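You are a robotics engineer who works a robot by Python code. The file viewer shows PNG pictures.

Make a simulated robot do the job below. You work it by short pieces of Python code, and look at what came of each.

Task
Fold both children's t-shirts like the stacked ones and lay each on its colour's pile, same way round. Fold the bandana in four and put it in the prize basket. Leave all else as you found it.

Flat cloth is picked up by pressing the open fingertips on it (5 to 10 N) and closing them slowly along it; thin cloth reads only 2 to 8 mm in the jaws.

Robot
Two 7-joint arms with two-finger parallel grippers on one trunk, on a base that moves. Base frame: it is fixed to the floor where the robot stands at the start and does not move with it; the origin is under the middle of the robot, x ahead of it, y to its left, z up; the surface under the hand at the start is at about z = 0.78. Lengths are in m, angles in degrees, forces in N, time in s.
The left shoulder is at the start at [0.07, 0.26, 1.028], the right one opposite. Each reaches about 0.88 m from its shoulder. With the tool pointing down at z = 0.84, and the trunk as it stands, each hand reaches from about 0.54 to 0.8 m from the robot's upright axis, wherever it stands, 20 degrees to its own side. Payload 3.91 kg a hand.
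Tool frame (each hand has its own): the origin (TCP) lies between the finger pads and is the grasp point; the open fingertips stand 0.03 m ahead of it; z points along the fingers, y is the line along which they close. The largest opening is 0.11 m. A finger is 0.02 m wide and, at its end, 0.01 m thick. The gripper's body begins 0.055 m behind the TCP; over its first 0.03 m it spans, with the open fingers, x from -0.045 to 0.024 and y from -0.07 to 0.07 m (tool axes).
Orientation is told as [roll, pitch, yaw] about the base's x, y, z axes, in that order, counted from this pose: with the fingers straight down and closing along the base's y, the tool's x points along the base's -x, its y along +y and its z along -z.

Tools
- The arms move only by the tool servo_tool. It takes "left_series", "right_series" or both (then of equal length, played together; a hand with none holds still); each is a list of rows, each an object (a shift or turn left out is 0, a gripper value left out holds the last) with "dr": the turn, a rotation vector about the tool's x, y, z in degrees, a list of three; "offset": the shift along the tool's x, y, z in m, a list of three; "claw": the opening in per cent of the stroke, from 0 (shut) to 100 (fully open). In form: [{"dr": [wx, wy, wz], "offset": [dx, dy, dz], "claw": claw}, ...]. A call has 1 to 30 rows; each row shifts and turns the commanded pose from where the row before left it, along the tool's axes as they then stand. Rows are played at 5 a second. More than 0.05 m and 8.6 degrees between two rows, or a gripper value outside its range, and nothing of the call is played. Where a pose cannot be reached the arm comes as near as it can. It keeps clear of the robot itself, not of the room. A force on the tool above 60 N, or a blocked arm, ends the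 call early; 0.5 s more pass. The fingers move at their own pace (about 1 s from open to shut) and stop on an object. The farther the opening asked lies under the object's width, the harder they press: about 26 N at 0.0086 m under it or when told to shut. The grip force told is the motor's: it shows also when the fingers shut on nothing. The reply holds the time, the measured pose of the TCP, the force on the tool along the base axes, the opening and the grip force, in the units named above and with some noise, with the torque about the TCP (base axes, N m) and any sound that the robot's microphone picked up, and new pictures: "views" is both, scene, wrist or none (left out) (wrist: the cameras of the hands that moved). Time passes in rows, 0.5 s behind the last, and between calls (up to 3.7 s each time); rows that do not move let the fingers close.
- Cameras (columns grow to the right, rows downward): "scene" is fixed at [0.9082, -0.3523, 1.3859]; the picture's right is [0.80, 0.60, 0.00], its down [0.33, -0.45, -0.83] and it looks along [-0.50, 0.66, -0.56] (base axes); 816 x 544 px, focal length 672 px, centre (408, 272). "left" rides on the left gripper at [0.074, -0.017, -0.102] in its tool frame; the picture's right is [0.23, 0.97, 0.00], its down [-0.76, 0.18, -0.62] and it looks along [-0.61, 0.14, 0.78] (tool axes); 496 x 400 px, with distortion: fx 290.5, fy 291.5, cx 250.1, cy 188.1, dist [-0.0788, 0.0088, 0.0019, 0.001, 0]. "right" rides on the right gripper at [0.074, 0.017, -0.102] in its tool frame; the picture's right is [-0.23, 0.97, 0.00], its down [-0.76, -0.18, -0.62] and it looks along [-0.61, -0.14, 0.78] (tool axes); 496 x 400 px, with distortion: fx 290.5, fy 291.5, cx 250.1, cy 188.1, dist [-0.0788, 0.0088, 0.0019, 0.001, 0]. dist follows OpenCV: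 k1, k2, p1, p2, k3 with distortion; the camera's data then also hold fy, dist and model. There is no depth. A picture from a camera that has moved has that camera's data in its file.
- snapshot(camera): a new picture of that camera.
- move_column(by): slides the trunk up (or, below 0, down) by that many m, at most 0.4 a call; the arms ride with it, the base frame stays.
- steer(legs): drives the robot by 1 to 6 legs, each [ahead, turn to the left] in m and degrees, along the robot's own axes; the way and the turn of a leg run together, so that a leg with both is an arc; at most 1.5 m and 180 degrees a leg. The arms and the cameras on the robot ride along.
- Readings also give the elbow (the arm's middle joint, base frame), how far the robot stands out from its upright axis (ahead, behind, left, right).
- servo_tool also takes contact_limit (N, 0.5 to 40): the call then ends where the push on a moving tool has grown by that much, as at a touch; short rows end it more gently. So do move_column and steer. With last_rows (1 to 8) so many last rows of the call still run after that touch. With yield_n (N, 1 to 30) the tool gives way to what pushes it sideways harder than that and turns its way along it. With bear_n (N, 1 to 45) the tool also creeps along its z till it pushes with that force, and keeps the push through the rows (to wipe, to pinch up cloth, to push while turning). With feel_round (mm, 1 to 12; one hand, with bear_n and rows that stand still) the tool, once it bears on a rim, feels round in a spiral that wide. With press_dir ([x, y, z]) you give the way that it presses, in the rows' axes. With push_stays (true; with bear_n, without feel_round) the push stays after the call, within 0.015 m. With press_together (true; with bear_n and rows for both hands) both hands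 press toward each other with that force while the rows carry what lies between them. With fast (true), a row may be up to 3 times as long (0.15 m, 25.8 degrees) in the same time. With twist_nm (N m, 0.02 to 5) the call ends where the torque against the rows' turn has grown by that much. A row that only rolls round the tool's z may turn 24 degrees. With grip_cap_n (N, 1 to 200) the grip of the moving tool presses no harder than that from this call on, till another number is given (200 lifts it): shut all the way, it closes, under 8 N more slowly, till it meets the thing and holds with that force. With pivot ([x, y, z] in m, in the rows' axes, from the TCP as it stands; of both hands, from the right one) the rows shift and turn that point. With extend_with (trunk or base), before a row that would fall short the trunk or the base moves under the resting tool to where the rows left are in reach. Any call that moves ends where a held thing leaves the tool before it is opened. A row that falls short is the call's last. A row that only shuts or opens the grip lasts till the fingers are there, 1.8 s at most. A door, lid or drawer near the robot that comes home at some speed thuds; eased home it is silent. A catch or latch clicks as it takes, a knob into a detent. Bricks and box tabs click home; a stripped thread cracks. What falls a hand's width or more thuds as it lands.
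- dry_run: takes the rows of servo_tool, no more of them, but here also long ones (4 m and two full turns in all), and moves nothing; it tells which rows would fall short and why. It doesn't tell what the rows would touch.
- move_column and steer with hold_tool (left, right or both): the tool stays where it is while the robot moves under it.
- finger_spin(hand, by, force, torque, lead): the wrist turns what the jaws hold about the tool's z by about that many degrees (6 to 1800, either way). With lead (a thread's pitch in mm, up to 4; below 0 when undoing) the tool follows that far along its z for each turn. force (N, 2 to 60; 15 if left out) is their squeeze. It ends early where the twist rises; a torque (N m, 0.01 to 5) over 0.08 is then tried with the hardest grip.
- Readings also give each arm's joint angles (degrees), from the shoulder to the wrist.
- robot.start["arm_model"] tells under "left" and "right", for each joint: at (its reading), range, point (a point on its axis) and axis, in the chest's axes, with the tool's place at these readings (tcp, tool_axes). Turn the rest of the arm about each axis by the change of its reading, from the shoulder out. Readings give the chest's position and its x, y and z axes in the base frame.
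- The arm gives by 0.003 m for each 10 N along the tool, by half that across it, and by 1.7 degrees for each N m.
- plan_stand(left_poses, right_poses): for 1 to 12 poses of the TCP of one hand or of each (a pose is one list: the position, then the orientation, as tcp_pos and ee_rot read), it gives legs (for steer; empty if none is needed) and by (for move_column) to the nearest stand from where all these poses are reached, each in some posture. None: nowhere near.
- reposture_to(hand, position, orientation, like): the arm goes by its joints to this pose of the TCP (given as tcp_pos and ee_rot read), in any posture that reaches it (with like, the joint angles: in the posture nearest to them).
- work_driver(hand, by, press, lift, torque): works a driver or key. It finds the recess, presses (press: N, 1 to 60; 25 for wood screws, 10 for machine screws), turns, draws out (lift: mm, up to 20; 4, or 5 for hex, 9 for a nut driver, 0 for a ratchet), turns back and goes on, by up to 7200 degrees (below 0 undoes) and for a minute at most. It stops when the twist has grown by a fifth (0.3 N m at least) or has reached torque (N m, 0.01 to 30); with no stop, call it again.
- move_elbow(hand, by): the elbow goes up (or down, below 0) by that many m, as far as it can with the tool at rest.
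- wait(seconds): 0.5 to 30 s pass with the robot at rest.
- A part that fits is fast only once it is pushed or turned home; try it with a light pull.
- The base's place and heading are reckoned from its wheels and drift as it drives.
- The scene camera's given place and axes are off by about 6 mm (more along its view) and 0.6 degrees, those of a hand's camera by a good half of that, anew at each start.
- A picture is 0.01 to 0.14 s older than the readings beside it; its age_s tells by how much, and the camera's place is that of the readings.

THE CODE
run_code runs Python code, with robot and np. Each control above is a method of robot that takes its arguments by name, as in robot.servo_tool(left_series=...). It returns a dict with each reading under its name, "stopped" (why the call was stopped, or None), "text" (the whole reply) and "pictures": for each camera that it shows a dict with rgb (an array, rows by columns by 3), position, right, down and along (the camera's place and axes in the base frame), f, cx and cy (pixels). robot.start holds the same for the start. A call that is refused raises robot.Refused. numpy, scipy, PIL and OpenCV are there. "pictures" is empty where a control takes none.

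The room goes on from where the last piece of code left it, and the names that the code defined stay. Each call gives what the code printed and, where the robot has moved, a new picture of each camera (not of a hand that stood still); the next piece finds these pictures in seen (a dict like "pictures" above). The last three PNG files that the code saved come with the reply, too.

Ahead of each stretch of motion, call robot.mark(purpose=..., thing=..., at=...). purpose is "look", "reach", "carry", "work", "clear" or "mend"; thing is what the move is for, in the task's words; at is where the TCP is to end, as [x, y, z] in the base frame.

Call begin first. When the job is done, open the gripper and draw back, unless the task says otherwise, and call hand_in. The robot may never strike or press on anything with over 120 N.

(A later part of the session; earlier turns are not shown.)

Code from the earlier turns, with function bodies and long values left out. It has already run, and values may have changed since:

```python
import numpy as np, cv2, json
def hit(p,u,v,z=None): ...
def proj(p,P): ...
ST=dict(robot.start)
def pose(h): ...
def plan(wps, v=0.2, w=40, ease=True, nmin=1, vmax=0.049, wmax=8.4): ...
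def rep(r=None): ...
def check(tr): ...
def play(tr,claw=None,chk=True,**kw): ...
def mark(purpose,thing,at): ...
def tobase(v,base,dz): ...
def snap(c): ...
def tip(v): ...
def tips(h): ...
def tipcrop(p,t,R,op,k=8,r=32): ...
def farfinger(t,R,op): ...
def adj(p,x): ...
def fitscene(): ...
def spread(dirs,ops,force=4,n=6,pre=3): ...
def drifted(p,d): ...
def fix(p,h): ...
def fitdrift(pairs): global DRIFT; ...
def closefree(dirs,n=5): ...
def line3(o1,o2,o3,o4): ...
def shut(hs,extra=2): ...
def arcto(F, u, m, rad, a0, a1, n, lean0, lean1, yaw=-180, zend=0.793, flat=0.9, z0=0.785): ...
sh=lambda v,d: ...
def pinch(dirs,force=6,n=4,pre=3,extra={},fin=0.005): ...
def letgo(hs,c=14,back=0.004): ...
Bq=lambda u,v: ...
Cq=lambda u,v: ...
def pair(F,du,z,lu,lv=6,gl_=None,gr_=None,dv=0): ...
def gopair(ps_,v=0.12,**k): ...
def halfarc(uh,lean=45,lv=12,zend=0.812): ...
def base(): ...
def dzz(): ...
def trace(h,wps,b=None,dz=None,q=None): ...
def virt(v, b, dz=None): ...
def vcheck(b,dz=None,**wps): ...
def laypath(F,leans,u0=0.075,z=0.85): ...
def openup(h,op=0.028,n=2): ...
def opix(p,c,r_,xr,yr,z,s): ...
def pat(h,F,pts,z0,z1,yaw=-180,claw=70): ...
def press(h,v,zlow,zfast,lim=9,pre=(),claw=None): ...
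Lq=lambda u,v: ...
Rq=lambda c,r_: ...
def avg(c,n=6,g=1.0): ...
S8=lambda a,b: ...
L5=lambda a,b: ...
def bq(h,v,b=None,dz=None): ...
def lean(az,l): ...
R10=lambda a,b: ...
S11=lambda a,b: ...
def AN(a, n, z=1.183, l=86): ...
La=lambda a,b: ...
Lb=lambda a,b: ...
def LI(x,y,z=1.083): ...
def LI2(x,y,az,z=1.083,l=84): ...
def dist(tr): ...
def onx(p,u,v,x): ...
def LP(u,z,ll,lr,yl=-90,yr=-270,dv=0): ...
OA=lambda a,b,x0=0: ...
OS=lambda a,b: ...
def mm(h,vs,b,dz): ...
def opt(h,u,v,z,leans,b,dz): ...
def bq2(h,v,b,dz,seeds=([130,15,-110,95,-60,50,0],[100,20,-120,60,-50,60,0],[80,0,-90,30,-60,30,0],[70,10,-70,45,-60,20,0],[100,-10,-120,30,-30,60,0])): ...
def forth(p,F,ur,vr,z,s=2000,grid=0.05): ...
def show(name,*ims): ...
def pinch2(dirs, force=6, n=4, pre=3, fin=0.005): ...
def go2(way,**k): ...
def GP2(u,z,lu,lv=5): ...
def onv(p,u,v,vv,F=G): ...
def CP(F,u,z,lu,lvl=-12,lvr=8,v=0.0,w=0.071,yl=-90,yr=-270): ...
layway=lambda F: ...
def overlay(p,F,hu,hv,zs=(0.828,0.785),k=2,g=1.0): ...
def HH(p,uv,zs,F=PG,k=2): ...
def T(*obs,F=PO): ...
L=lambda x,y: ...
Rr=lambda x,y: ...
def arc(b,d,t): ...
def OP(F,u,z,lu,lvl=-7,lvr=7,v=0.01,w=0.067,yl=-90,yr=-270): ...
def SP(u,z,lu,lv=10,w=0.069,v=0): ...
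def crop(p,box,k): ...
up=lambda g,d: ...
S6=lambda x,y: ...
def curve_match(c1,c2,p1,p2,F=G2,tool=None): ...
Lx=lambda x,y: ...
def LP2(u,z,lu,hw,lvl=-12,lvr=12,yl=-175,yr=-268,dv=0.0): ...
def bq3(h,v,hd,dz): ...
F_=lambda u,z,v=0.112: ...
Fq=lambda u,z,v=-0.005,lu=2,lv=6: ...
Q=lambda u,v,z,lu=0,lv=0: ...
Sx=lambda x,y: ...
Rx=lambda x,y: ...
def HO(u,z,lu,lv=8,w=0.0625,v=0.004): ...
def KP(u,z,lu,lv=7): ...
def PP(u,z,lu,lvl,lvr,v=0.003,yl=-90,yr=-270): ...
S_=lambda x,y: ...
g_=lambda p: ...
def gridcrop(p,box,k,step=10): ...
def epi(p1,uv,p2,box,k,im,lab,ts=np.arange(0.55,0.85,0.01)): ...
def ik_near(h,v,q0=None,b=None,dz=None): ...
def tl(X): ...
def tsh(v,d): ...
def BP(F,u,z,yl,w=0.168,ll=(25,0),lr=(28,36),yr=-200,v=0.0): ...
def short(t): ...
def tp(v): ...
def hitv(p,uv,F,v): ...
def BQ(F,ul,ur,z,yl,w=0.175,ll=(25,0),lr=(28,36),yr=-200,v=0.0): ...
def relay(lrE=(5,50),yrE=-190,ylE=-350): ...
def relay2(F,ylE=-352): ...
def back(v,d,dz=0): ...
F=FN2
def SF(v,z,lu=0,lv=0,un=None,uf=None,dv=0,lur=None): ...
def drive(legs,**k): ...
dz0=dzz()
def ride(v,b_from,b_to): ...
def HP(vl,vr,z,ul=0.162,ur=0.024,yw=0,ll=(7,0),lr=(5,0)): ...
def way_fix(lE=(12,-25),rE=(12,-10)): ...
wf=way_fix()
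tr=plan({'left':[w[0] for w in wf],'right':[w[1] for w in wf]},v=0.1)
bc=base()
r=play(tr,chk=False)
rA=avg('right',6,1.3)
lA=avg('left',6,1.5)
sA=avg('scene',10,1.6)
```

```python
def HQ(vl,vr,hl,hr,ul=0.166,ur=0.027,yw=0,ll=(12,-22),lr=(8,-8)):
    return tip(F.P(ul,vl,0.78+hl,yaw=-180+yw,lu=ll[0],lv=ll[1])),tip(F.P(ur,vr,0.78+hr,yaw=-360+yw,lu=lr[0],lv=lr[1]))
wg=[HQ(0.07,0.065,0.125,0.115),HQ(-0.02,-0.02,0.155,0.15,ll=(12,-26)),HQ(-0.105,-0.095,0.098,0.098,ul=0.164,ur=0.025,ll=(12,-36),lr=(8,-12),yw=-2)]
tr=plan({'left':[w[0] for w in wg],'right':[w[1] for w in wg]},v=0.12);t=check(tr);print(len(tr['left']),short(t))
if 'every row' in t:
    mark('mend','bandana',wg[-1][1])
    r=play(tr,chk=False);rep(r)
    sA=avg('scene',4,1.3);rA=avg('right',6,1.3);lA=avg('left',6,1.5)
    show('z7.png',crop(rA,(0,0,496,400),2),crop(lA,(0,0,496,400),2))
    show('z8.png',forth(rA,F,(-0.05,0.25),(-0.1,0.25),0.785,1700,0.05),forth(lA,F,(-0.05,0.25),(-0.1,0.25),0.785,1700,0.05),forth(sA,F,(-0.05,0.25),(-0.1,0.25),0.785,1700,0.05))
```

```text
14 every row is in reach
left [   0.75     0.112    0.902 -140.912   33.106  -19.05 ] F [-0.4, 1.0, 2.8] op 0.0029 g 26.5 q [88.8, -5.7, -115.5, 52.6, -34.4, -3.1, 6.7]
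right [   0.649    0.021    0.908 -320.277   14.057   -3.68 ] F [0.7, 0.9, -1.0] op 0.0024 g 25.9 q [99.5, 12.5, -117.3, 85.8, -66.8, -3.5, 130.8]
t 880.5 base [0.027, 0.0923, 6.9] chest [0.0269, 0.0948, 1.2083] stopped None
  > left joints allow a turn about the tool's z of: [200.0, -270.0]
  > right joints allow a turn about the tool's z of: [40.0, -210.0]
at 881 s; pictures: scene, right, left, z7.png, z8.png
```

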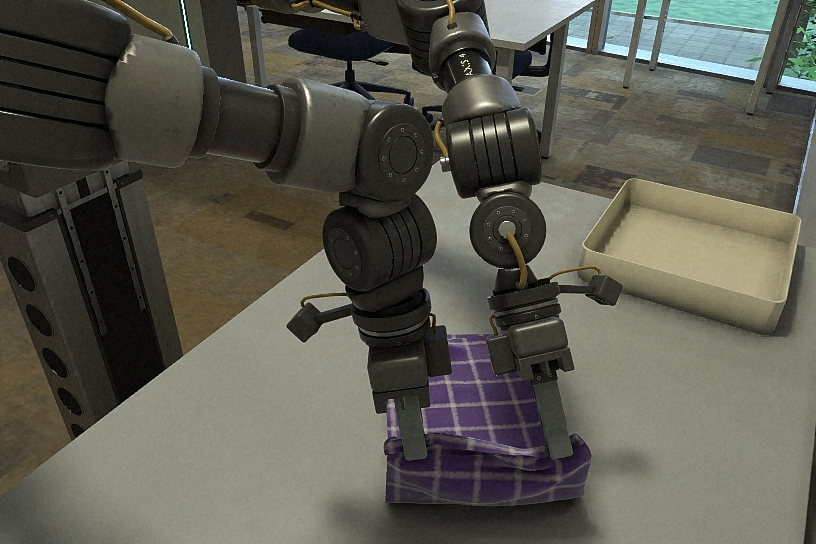

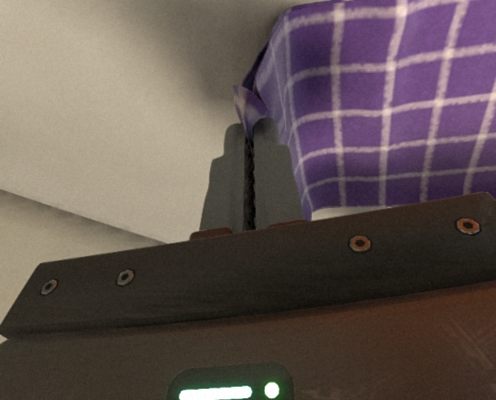

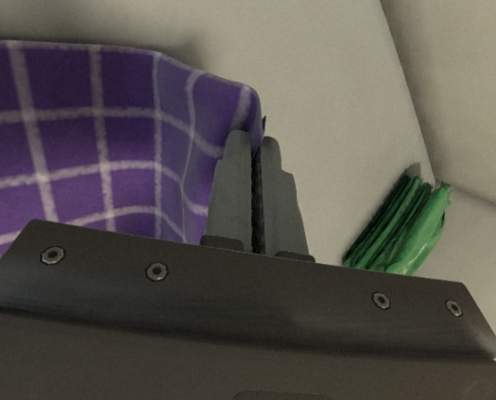

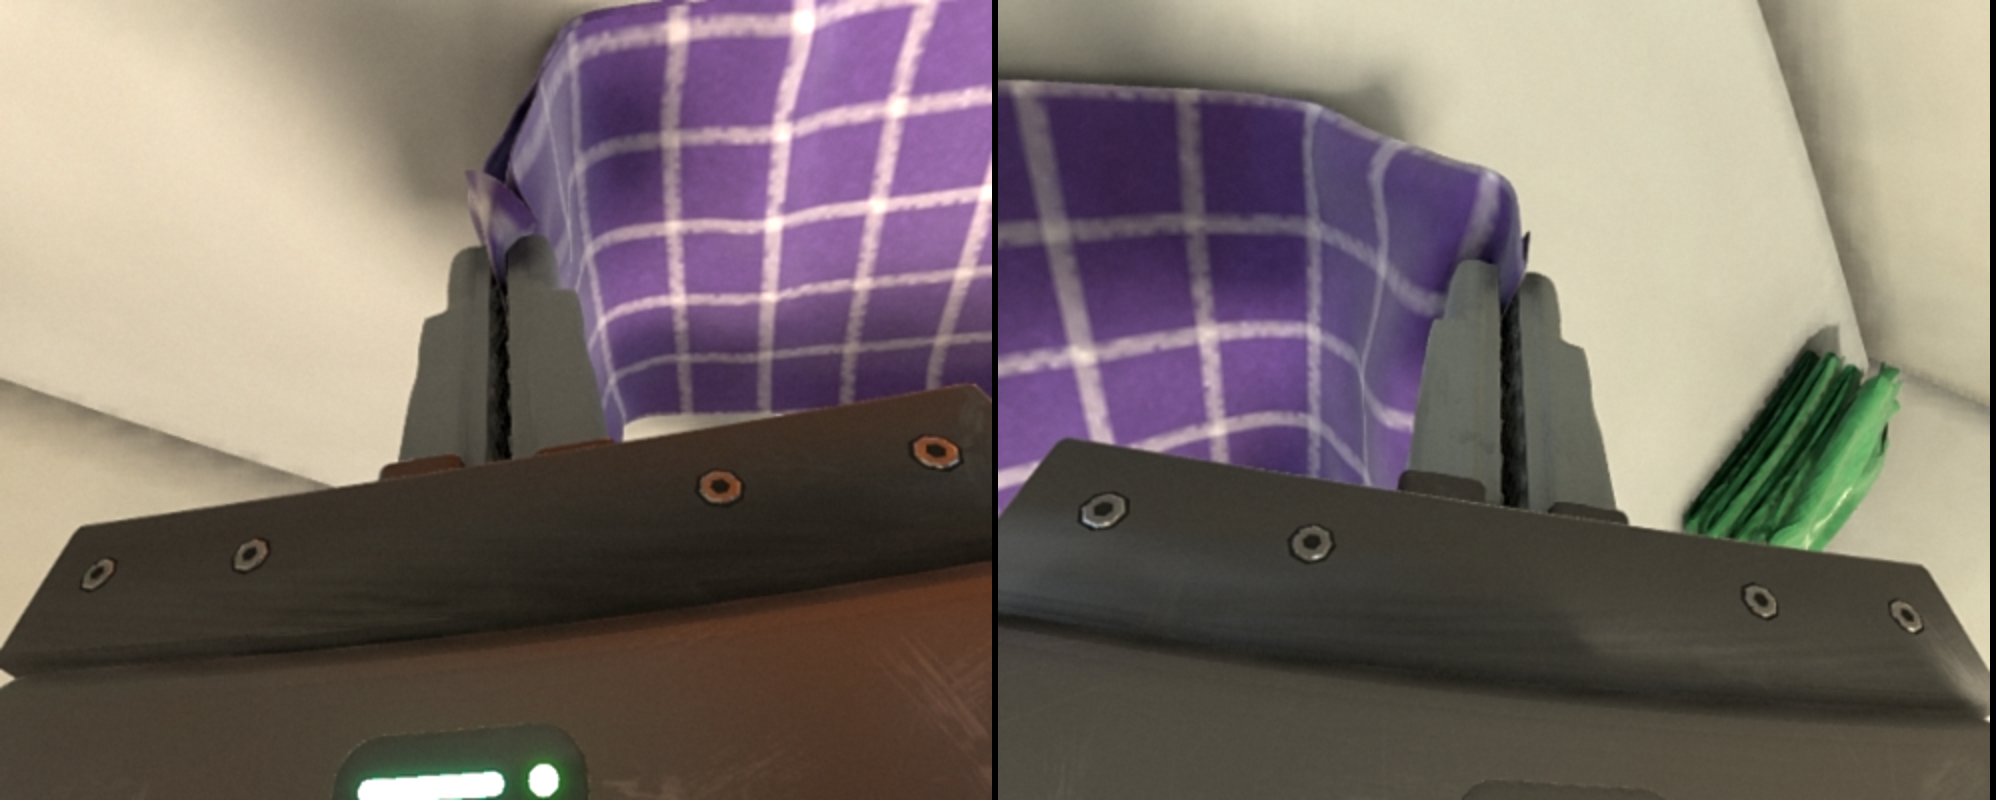

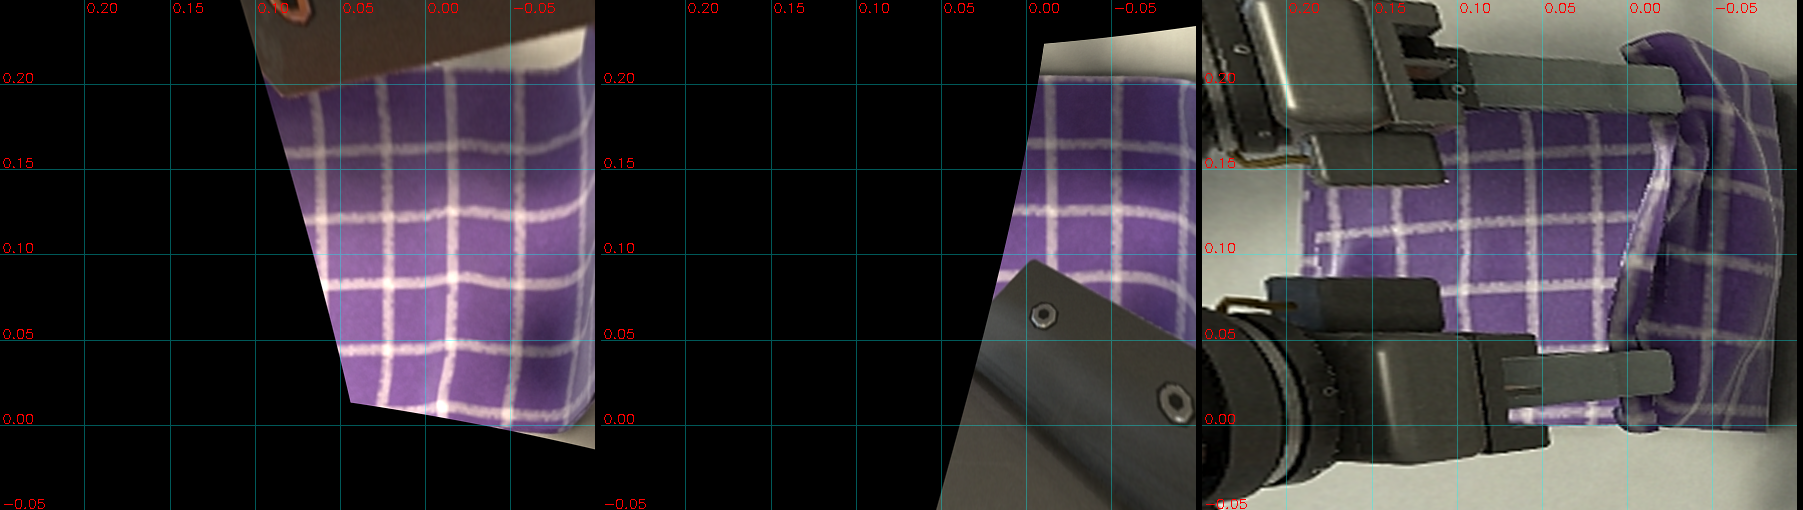

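```python
wh=[HQ(-0.057,-0.055,0.143,0.14,ll=(12,-30),lr=(8,-10)),HQ(-0.010,-0.008,0.165,0.163,ll=(12,-24)),HQ(0.040,0.042,0.135,0.135),HQ(0.090,0.092,0.092,0.092,ll=(12,-24),lr=(10,-9)),HQ(0.135,0.137,0.052,0.052,ll=(12,-28),lr=(13,-12))]
mark('work','bandana',wh[-1][1])
r=go2(wh,v=0.10);rep(r)
sA=avg('scene',4,1.3);rA=avg('right',6,1.3);lA=avg('left',6,1.5)
show('z9.png',crop(rA,(0,0,496,400),2),crop(lA,(0,0,496,400),2))
show('z10.png',forth(rA,F,(-0.05,0.25),(-0.05,0.25),0.787,2000,0.05),forth(lA,F,(-0.05,0.25),(-0.05,0.25),0.787,2000,0.05),forth(sA,F,(-0.05,0.25),(-0.05,0.25),0.787,2000,0.05))
```

```text
left [   0.594    0.291    0.859 -138.396   27.123  -13.14 ] F [-0.3, 0.8, 2.0] op 0.0029 g 25.6 q [92.1, 25.7, -118.7, 101.4, -38.2, -22.6, 13.3]
right [   0.494    0.194    0.86  -318.494   17.76    -0.157] F [0.6, 1.0, -1.3] op 0.0024 g 25.9 q [94.6, -12.4, -115.7, 93.7, -70.3, -13.4, 162.0]
t 884.7 base [0.027, 0.0923, 6.9] chest [0.0273, 0.0944, 1.2051] stopped None
  > left joints allow a turn about the tool's z of: [190.0, -170.0]
  > right joints allow a turn about the tool's z of: [10.0, -150.0]
at 885 s; pictures: scene, right, left, z9.png, z10.png
```

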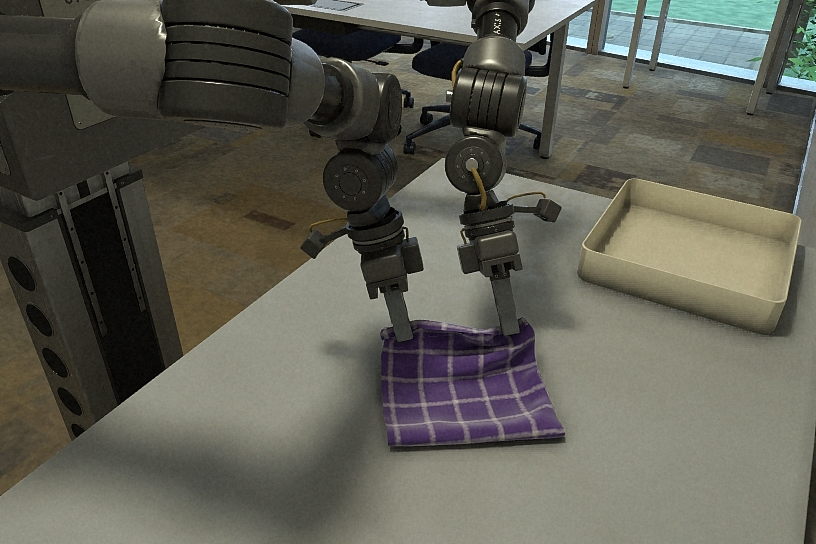

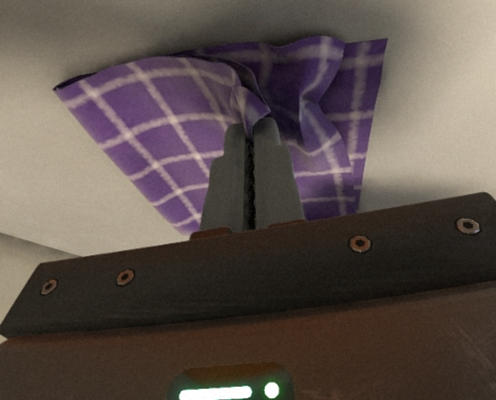

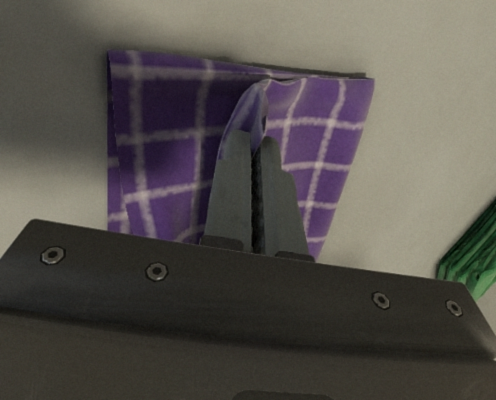

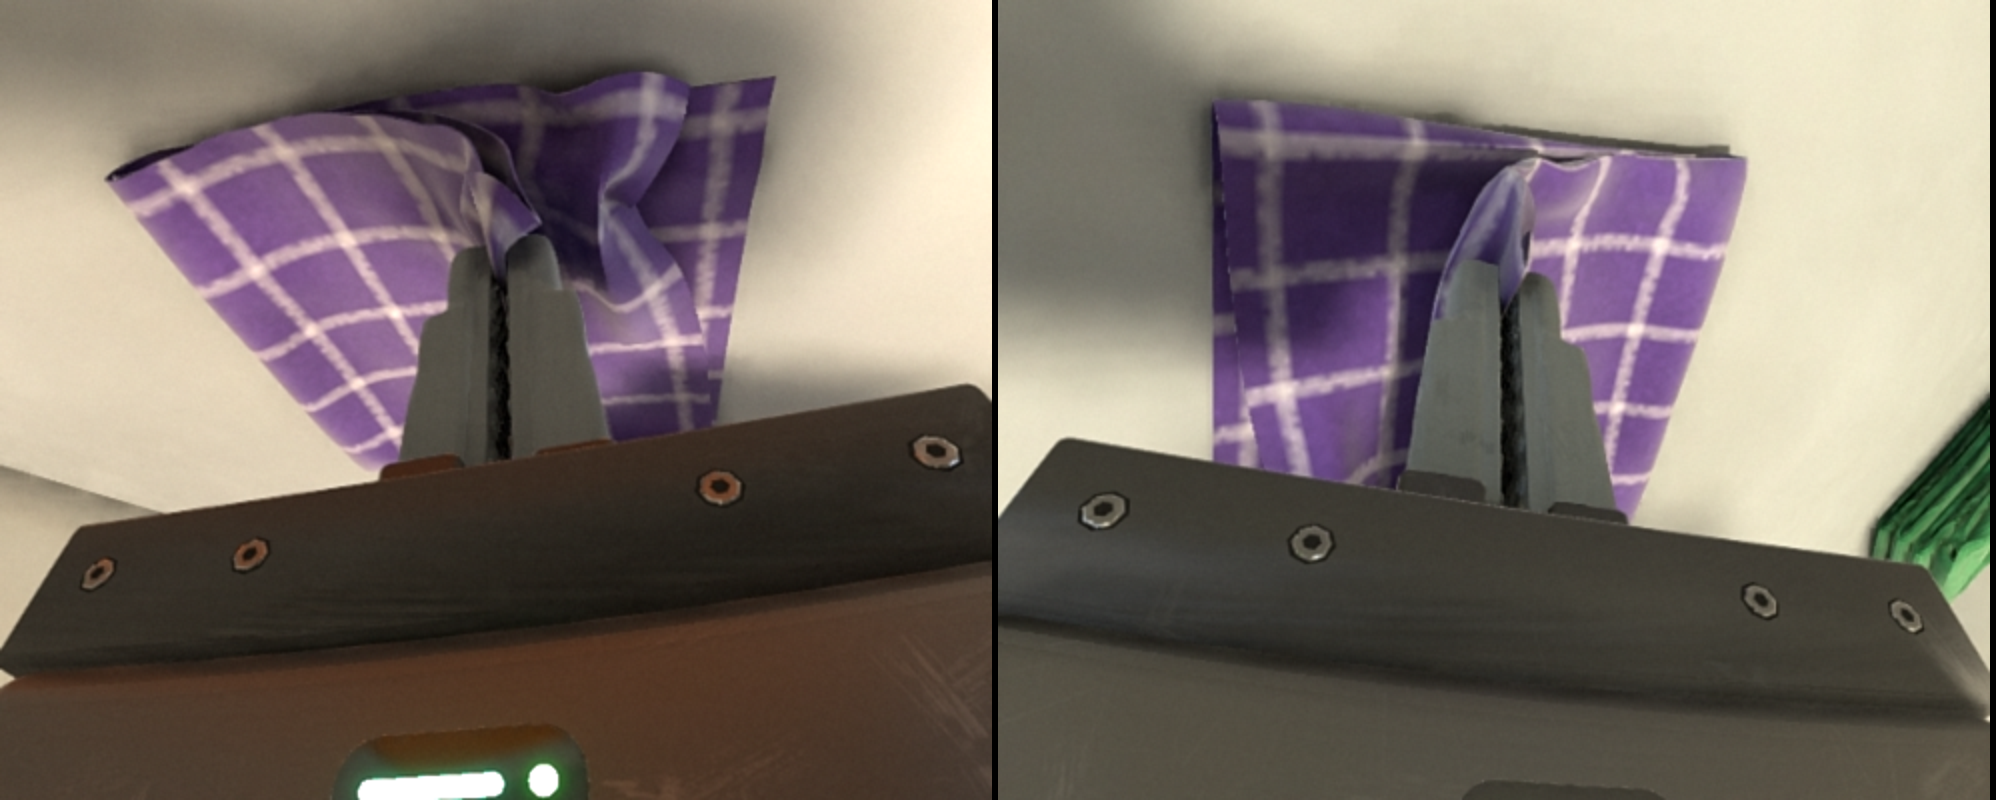

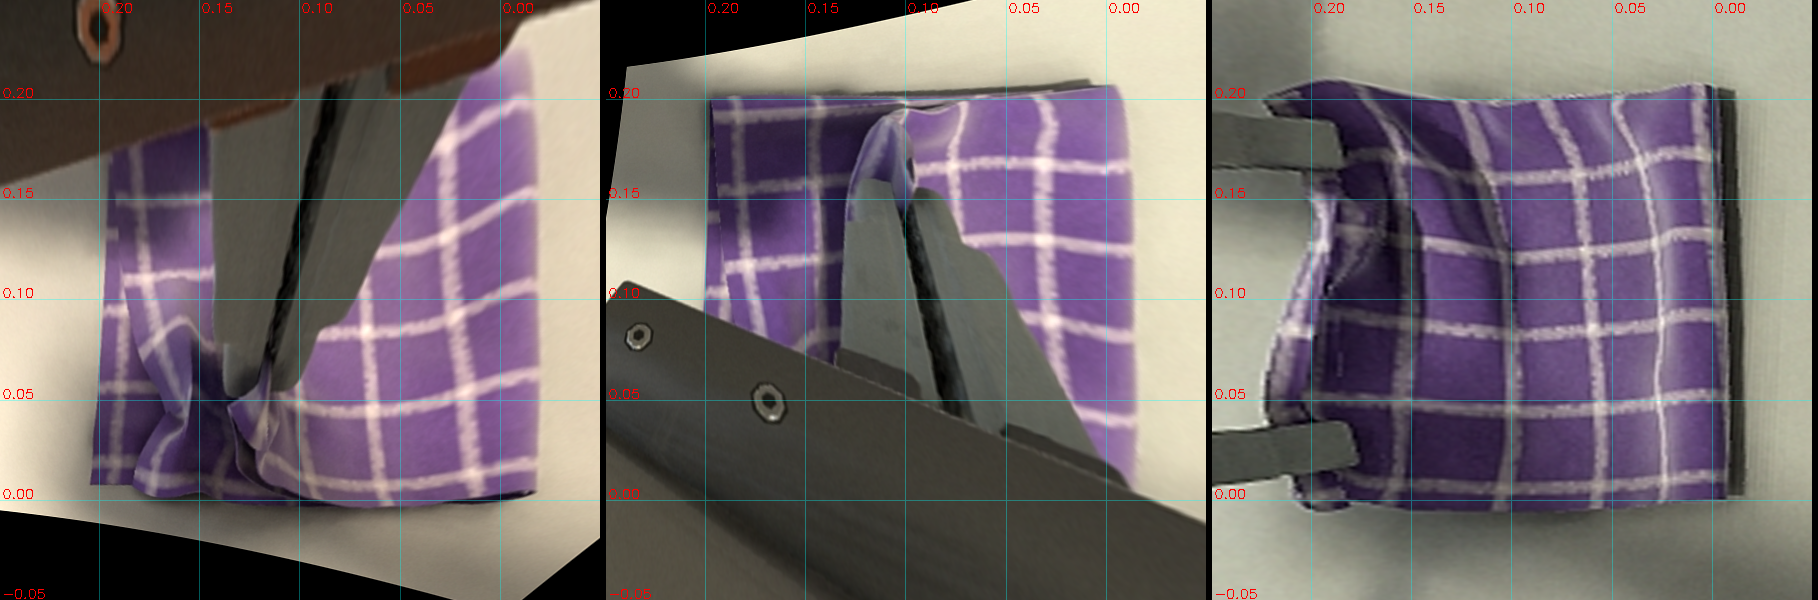

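```python
for rE,yw in [((16,-20),6),((15,-16),6),((13,-12),6)]:
    wi=[HQ(0.158,0.162,0.036,0.04,ll=(12,-34),lr=((13+rE[0])/2,(rE[1]-12)/2),yw=yw/2),(tip(F.P(0.166,0.170,0.798,yaw=-180,lu=12,lv=-40)),tip(F.P(0.027,0.176,0.800,yaw=-360+yw,lu=rE[0],lv=rE[1])))]
    tr=plan({'left':[w[0] for w in wi],'right':[w[1] for w in wi]},v=0.05,w=20);t=check(tr);print(rE,short(t))
    if 'every row' in t: break
if 'every row' in t:
    mark('work','bandana',wi[-1][1])
    r=play(tr,chk=False);rep(r)
    sA=avg('scene',4,1.3);rA=avg('right',6,1.3);lA=avg('left',6,1.5)
    show('y1.png',crop(rA,(0,0,496,400),2),crop(lA,(0,0,496,400),2))
    show('y2.png',forth(rA,F,(-0.05,0.25),(-0.05,0.25),0.787,2000,0.05),forth(lA,F,(-0.05,0.25),(-0.05,0.25),0.787,2000,0.05),forth(sA,F,(-0.05,0.25),(-0.05,0.25),0.787,2000,0.05))
```

```text
(16, -20) every row is in reach
left [   0.569    0.322    0.821 -138.38    35.556  -22.002] F [-1.0, 1.1, 3.5] op 0.0027 g 26.0 q [81.8, 37.4, -121.0, 105.5, -13.5, -28.9, -7.3]
right [   0.465    0.226    0.828 -312.613   25.278   -4.864] F [1.5, 1.2, -1.2] op 0.0026 g 25.6 q [87.3, -23.6, -118.1, 85.1, -79.2, -20.4, 161.9]
t 886.5 base [0.027, 0.0923, 6.9] chest [0.0272, 0.095, 1.2096] stopped None
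  > left joints allow a turn about the tool's z of: [170.0, -200.0]
  > right joints allow a turn about the tool's z of: [10.0, -330.0]
at 887 s; pictures: scene, right, left, y1.png, y2.png
```

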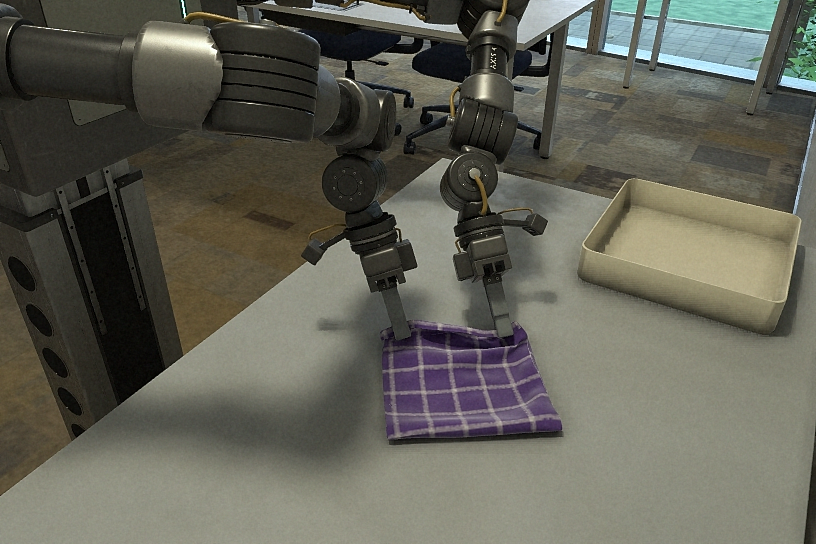

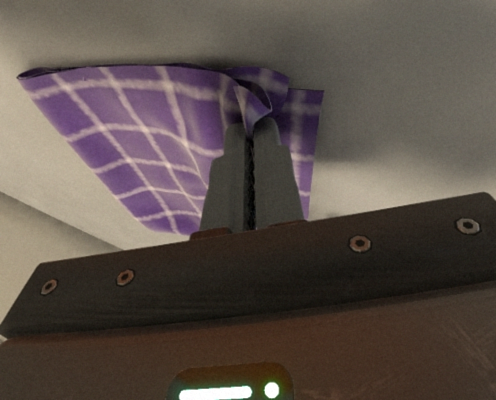

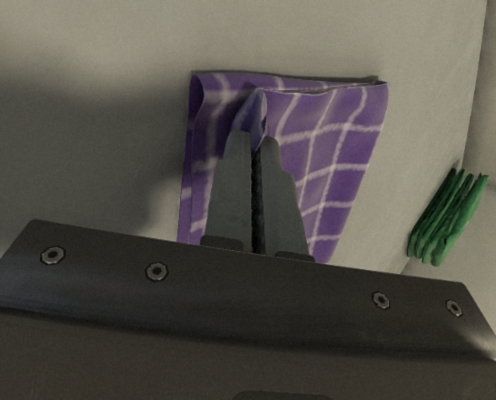

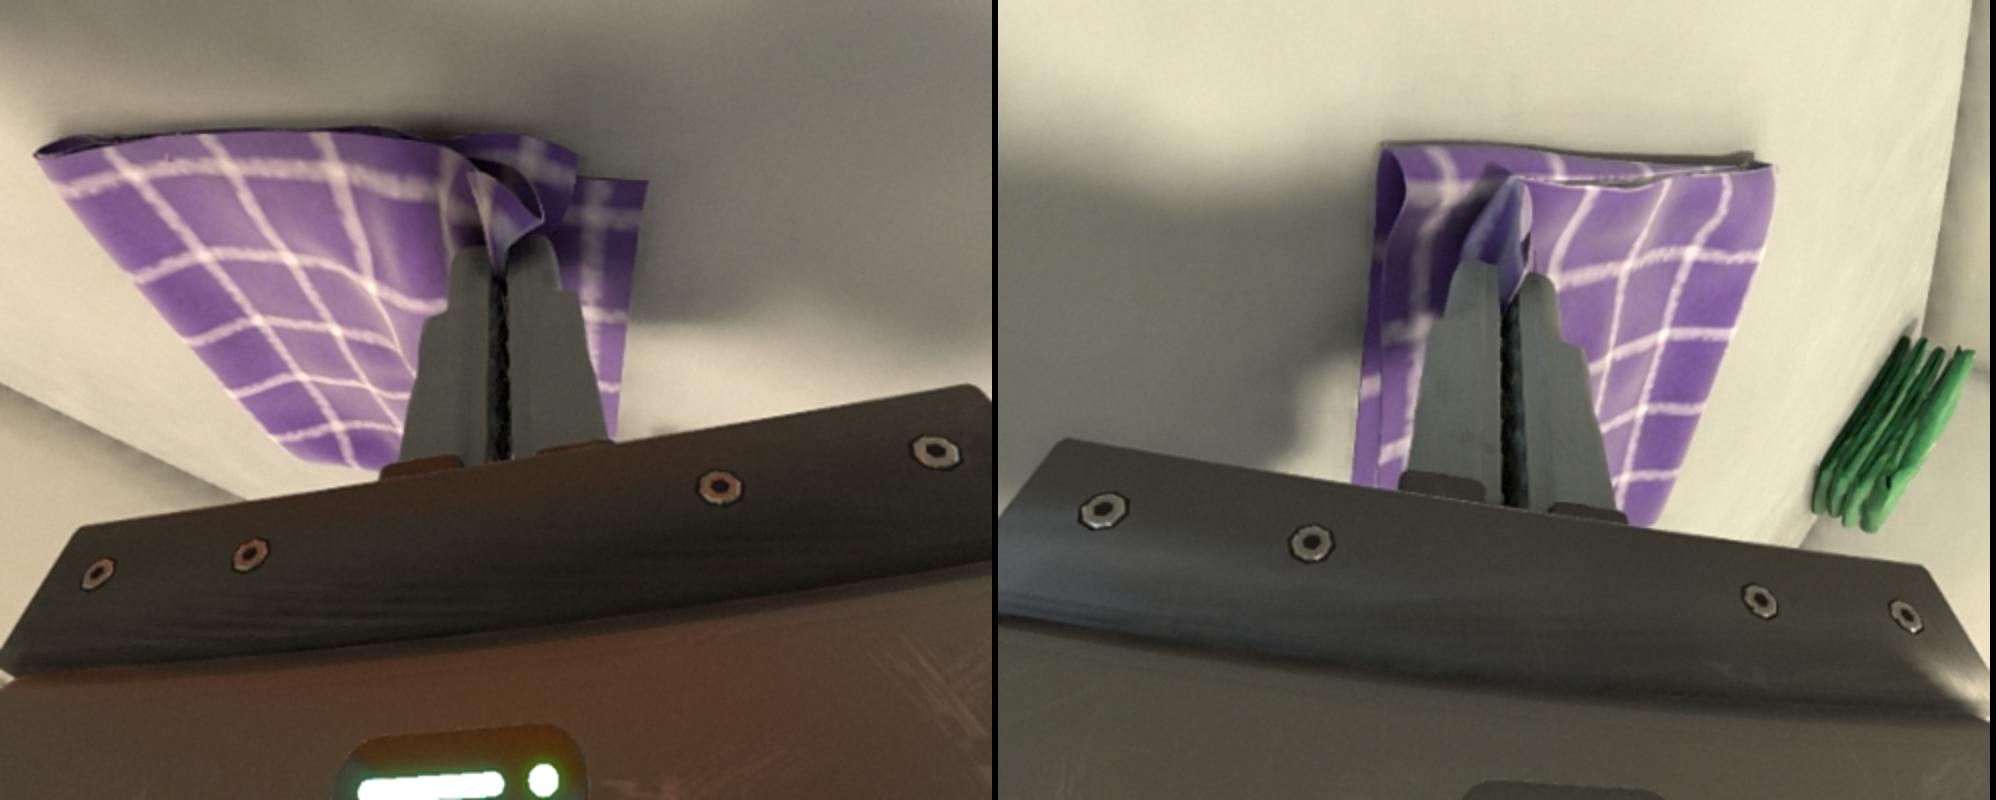

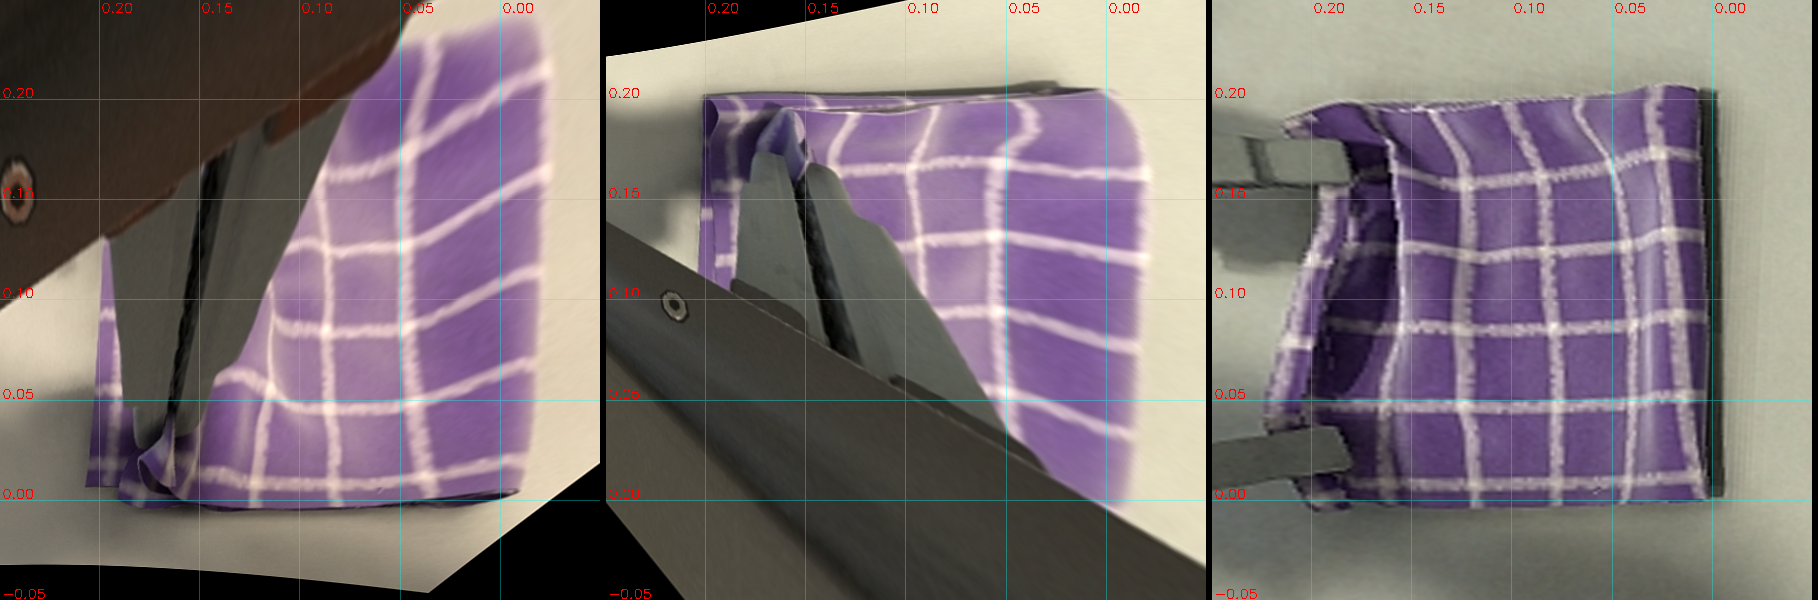

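```python
wj=[(tip(F.P(0.166,0.183,0.803,yaw=-180,lu=12,lv=-34)),tip(F.P(0.027,0.187,0.806,yaw=-354,lu=15,lv=-14))),
    (tip(F.P(0.166,0.208,0.812,yaw=-180,lu=11,lv=-22)),tip(F.P(0.027,0.208,0.815,yaw=-356,lu=13,lv=-4))),
    (tip(F.P(0.166,0.20,0.85,yaw=-180,lu=8,lv=0)),tip(F.P(0.027,0.20,0.85,yaw=-358,lu=8,lv=3)))]
tr=plan({'left':[w[0] for w in wj],'right':[w[1] for w in wj]},v=0.06,w=25);t=check(tr);print(short(t))
if 'every row' in t:
    mark('clear','bandana',wj[-1][1])
    letgo(['left','right'],c=18,back=0.002)
    r=go2(wj,v=0.06,w=25,chk=False);rep(r)
    sA=avg('scene',6,1.4);rA=avg('right',6,1.3);lA=avg('left',6,1.5)
    show('y3.png',crop(rA,(0,0,496,400),2),crop(lA,(0,0,496,400),2))
    show('y4.png',forth(rA,F,(-0.05,0.25),(-0.05,0.25),0.787,2000,0.05),forth(lA,F,(-0.05,0.25),(-0.05,0.25),0.787,2000,0.05),forth(sA,F,(-0.05,0.25),(-0.05,0.25),0.787,2000,0.05))
    show('y5.png',gridcrop(sA,(365,280,575,455),6))
```

```text
every row is in reach
left [   0.562    0.33     0.88  -138.193    6.195    5.674] F [0.1, -0.5, 0.0] op 0.0197 g 0.2 q [99.9, 14.6, -122.6, 93.2, -62.9, 0.2, 22.4]
right [   0.46     0.238    0.88  -316.297    4.368    7.881] F [0.6, 0.7, -1.4] op 0.0196 g 0.1 q [89.5, -8.9, -103.6, 90.7, -70.1, -7.0, 152.6]
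t 889.8 base [0.0269, 0.0923, 6.9] chest [0.0271, 0.0949, 1.2096] stopped None
  > left joints allow a turn about the tool's z of: [200.0, -150.0]
  > right joints allow a turn about the tool's z of: [20.0, -230.0]
at 890 s; pictures: scene, right, left, y3.png, y4.png, y5.png
```

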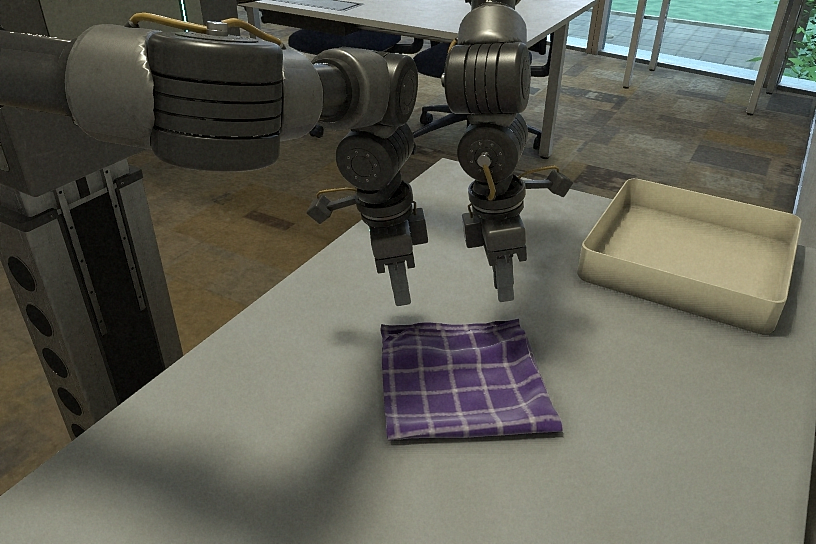

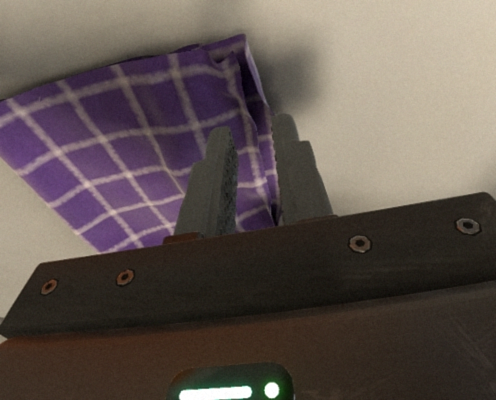

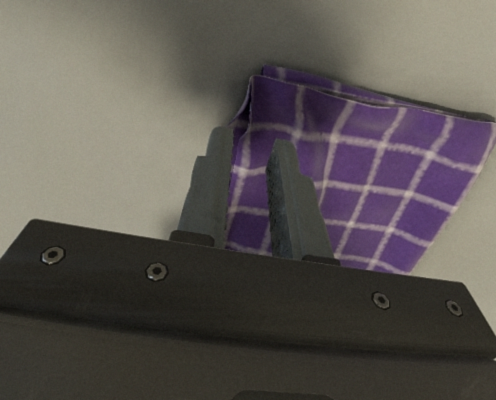

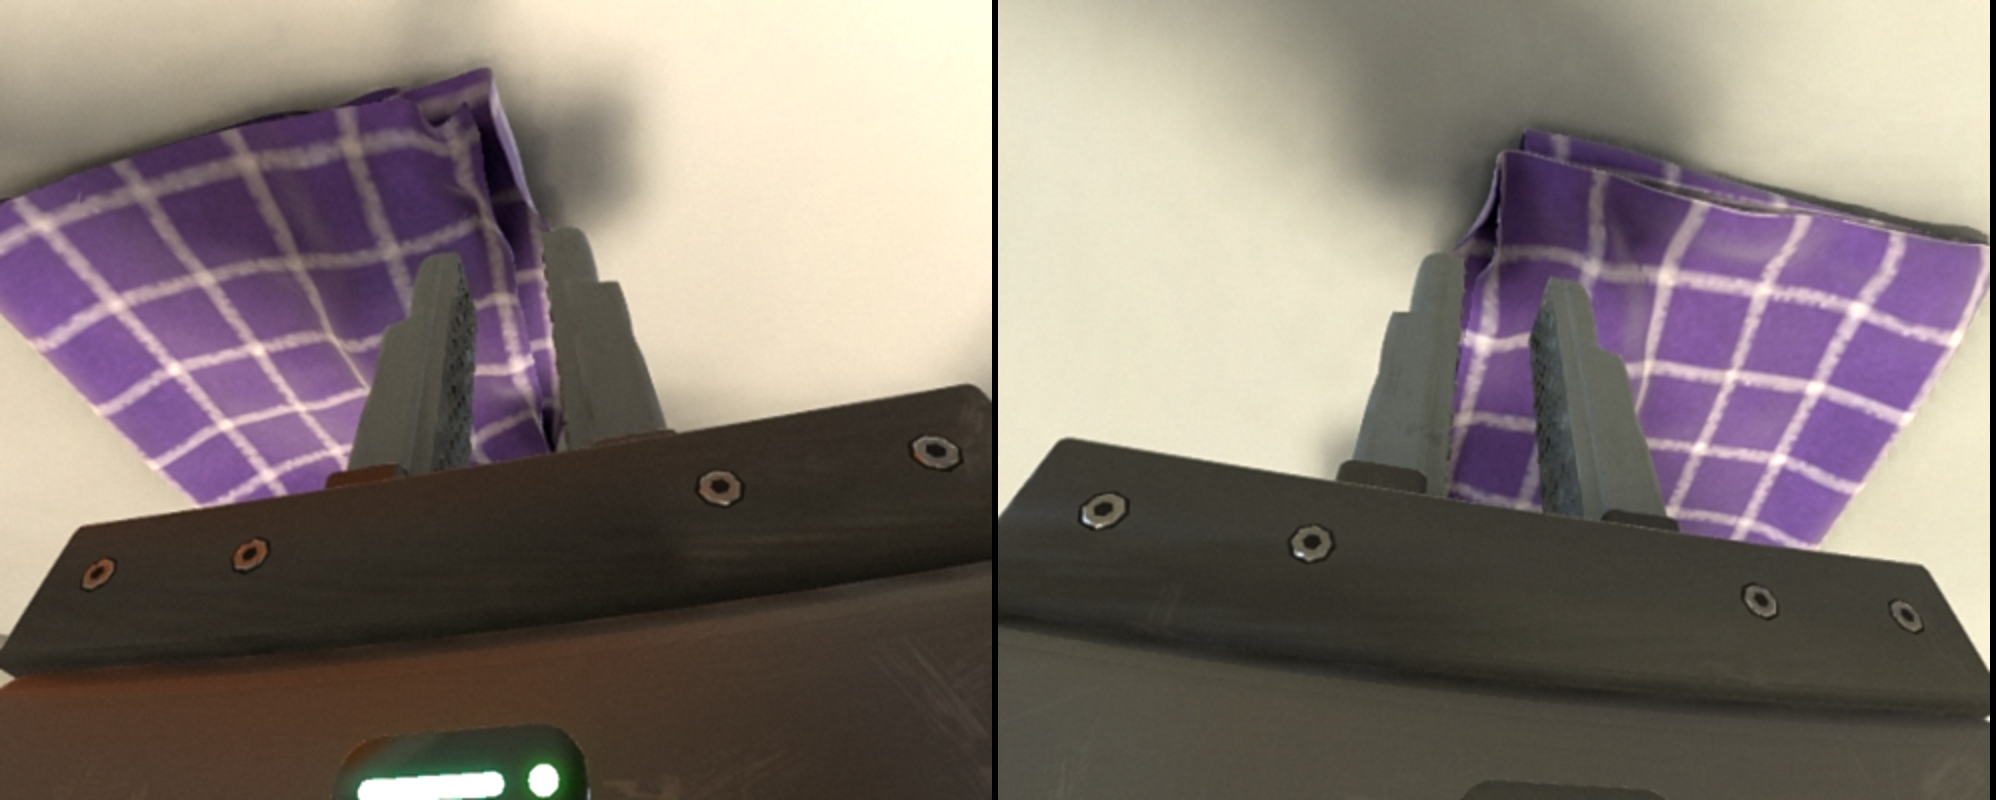

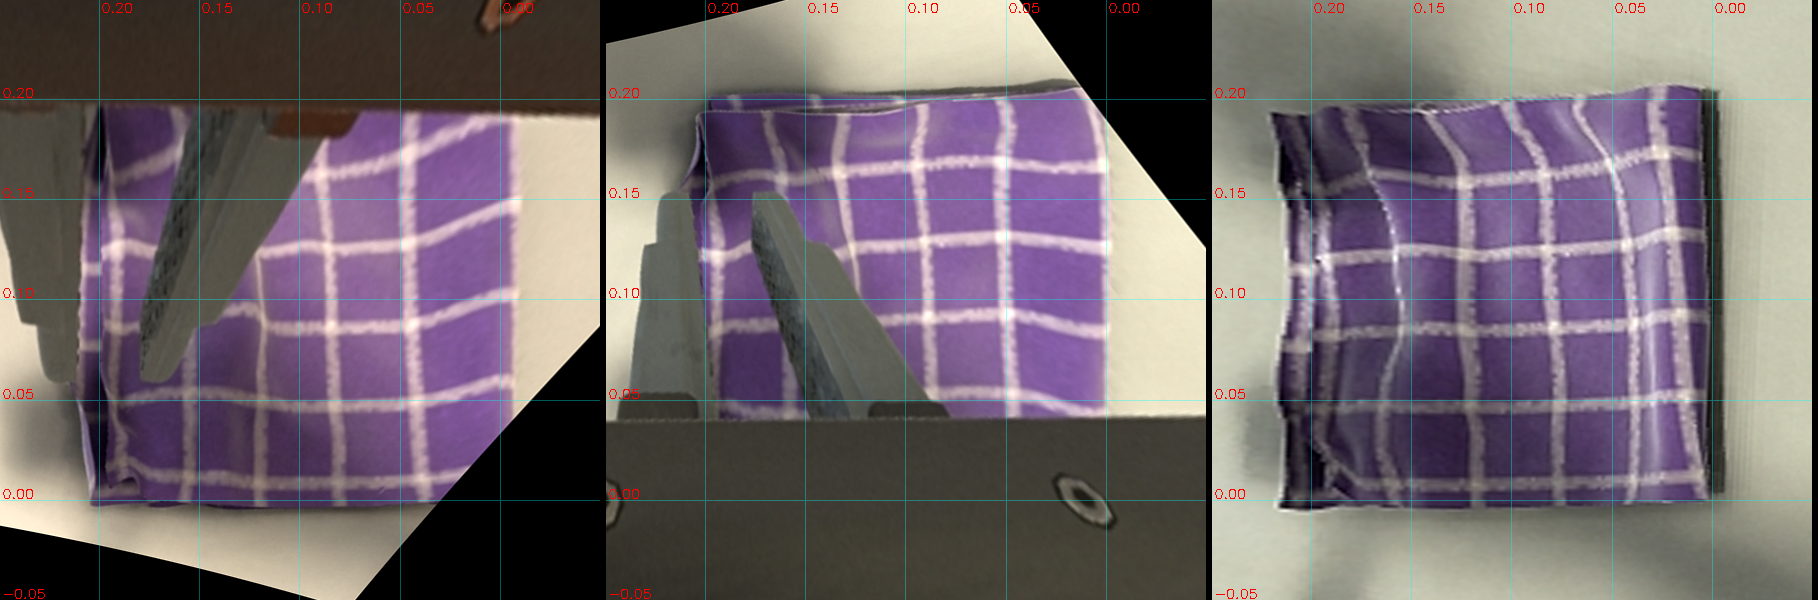

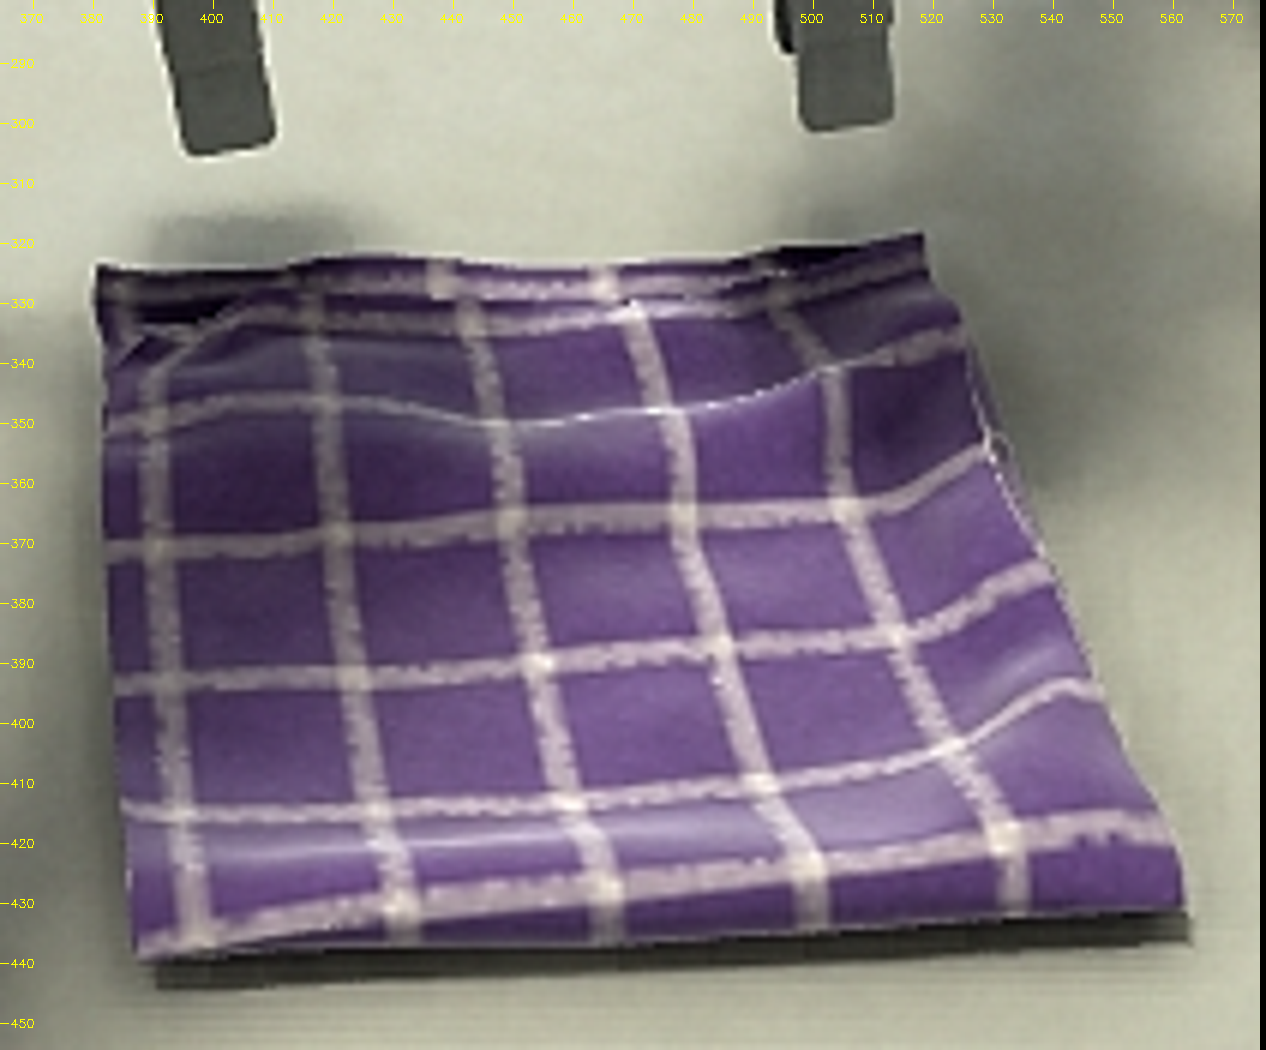

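```python
prs=[]
for h,uv in(('right',(403,304.3)),('left',(505.6,300.6))):
    t_,R_=pose(h);s=-np.sign(R_[:2,1]@F.v);X=tips(h)+R_[:,1]*s*(ST[h+'_opening']/2+0.006)-0.001*R_[:,2];print(h,proj(sA,X).round(1),uv);prs.append((X,uv))
fitdrift(prs)
sA=avg('scene',8,1.2)
show('y6.png',gridcrop(sA,(560,160,816,350),6))
cb={'NR':(582,246),'FR':(785,302),'FL':(801,214),'NL':(630,178)}
for zz in (0.845,0.85,0.86):
    P_={k:hit(sA,*uv,zz) for k,uv in cb.items()};print(zz,{k:v[:2].round(3).tolist() for k,v in P_.items()})
for uv in [(580,277),(772,333)]: print(hit(sA,*uv,0.78).round(3))
```

```text
right [404.4 300.7] (403, 304.3)
left [507.  297.6] (505.6, 300.6)
drift [0.0036 0.0032 1.83  ] res px [-0.4 -0.7  0.5  0.3]
0.845 {'NR': [0.585, 0.522], 'FR': [0.863, 0.567], 'FL': [0.818, 0.844], 'NL': [0.544, 0.79]}
0.85 {'NR': [0.589, 0.514], 'FR': [0.863, 0.558], 'FL': [0.819, 0.833], 'NL': [0.548, 0.779]}
0.86 {'NR': [0.595, 0.498], 'FR': [0.865, 0.542], 'FL': [0.821, 0.812], 'NL': [0.555, 0.759]}
[0.585 0.536 0.78 ]
[0.861 0.583 0.78 ]
at 890 s; pictures: y6.png
```

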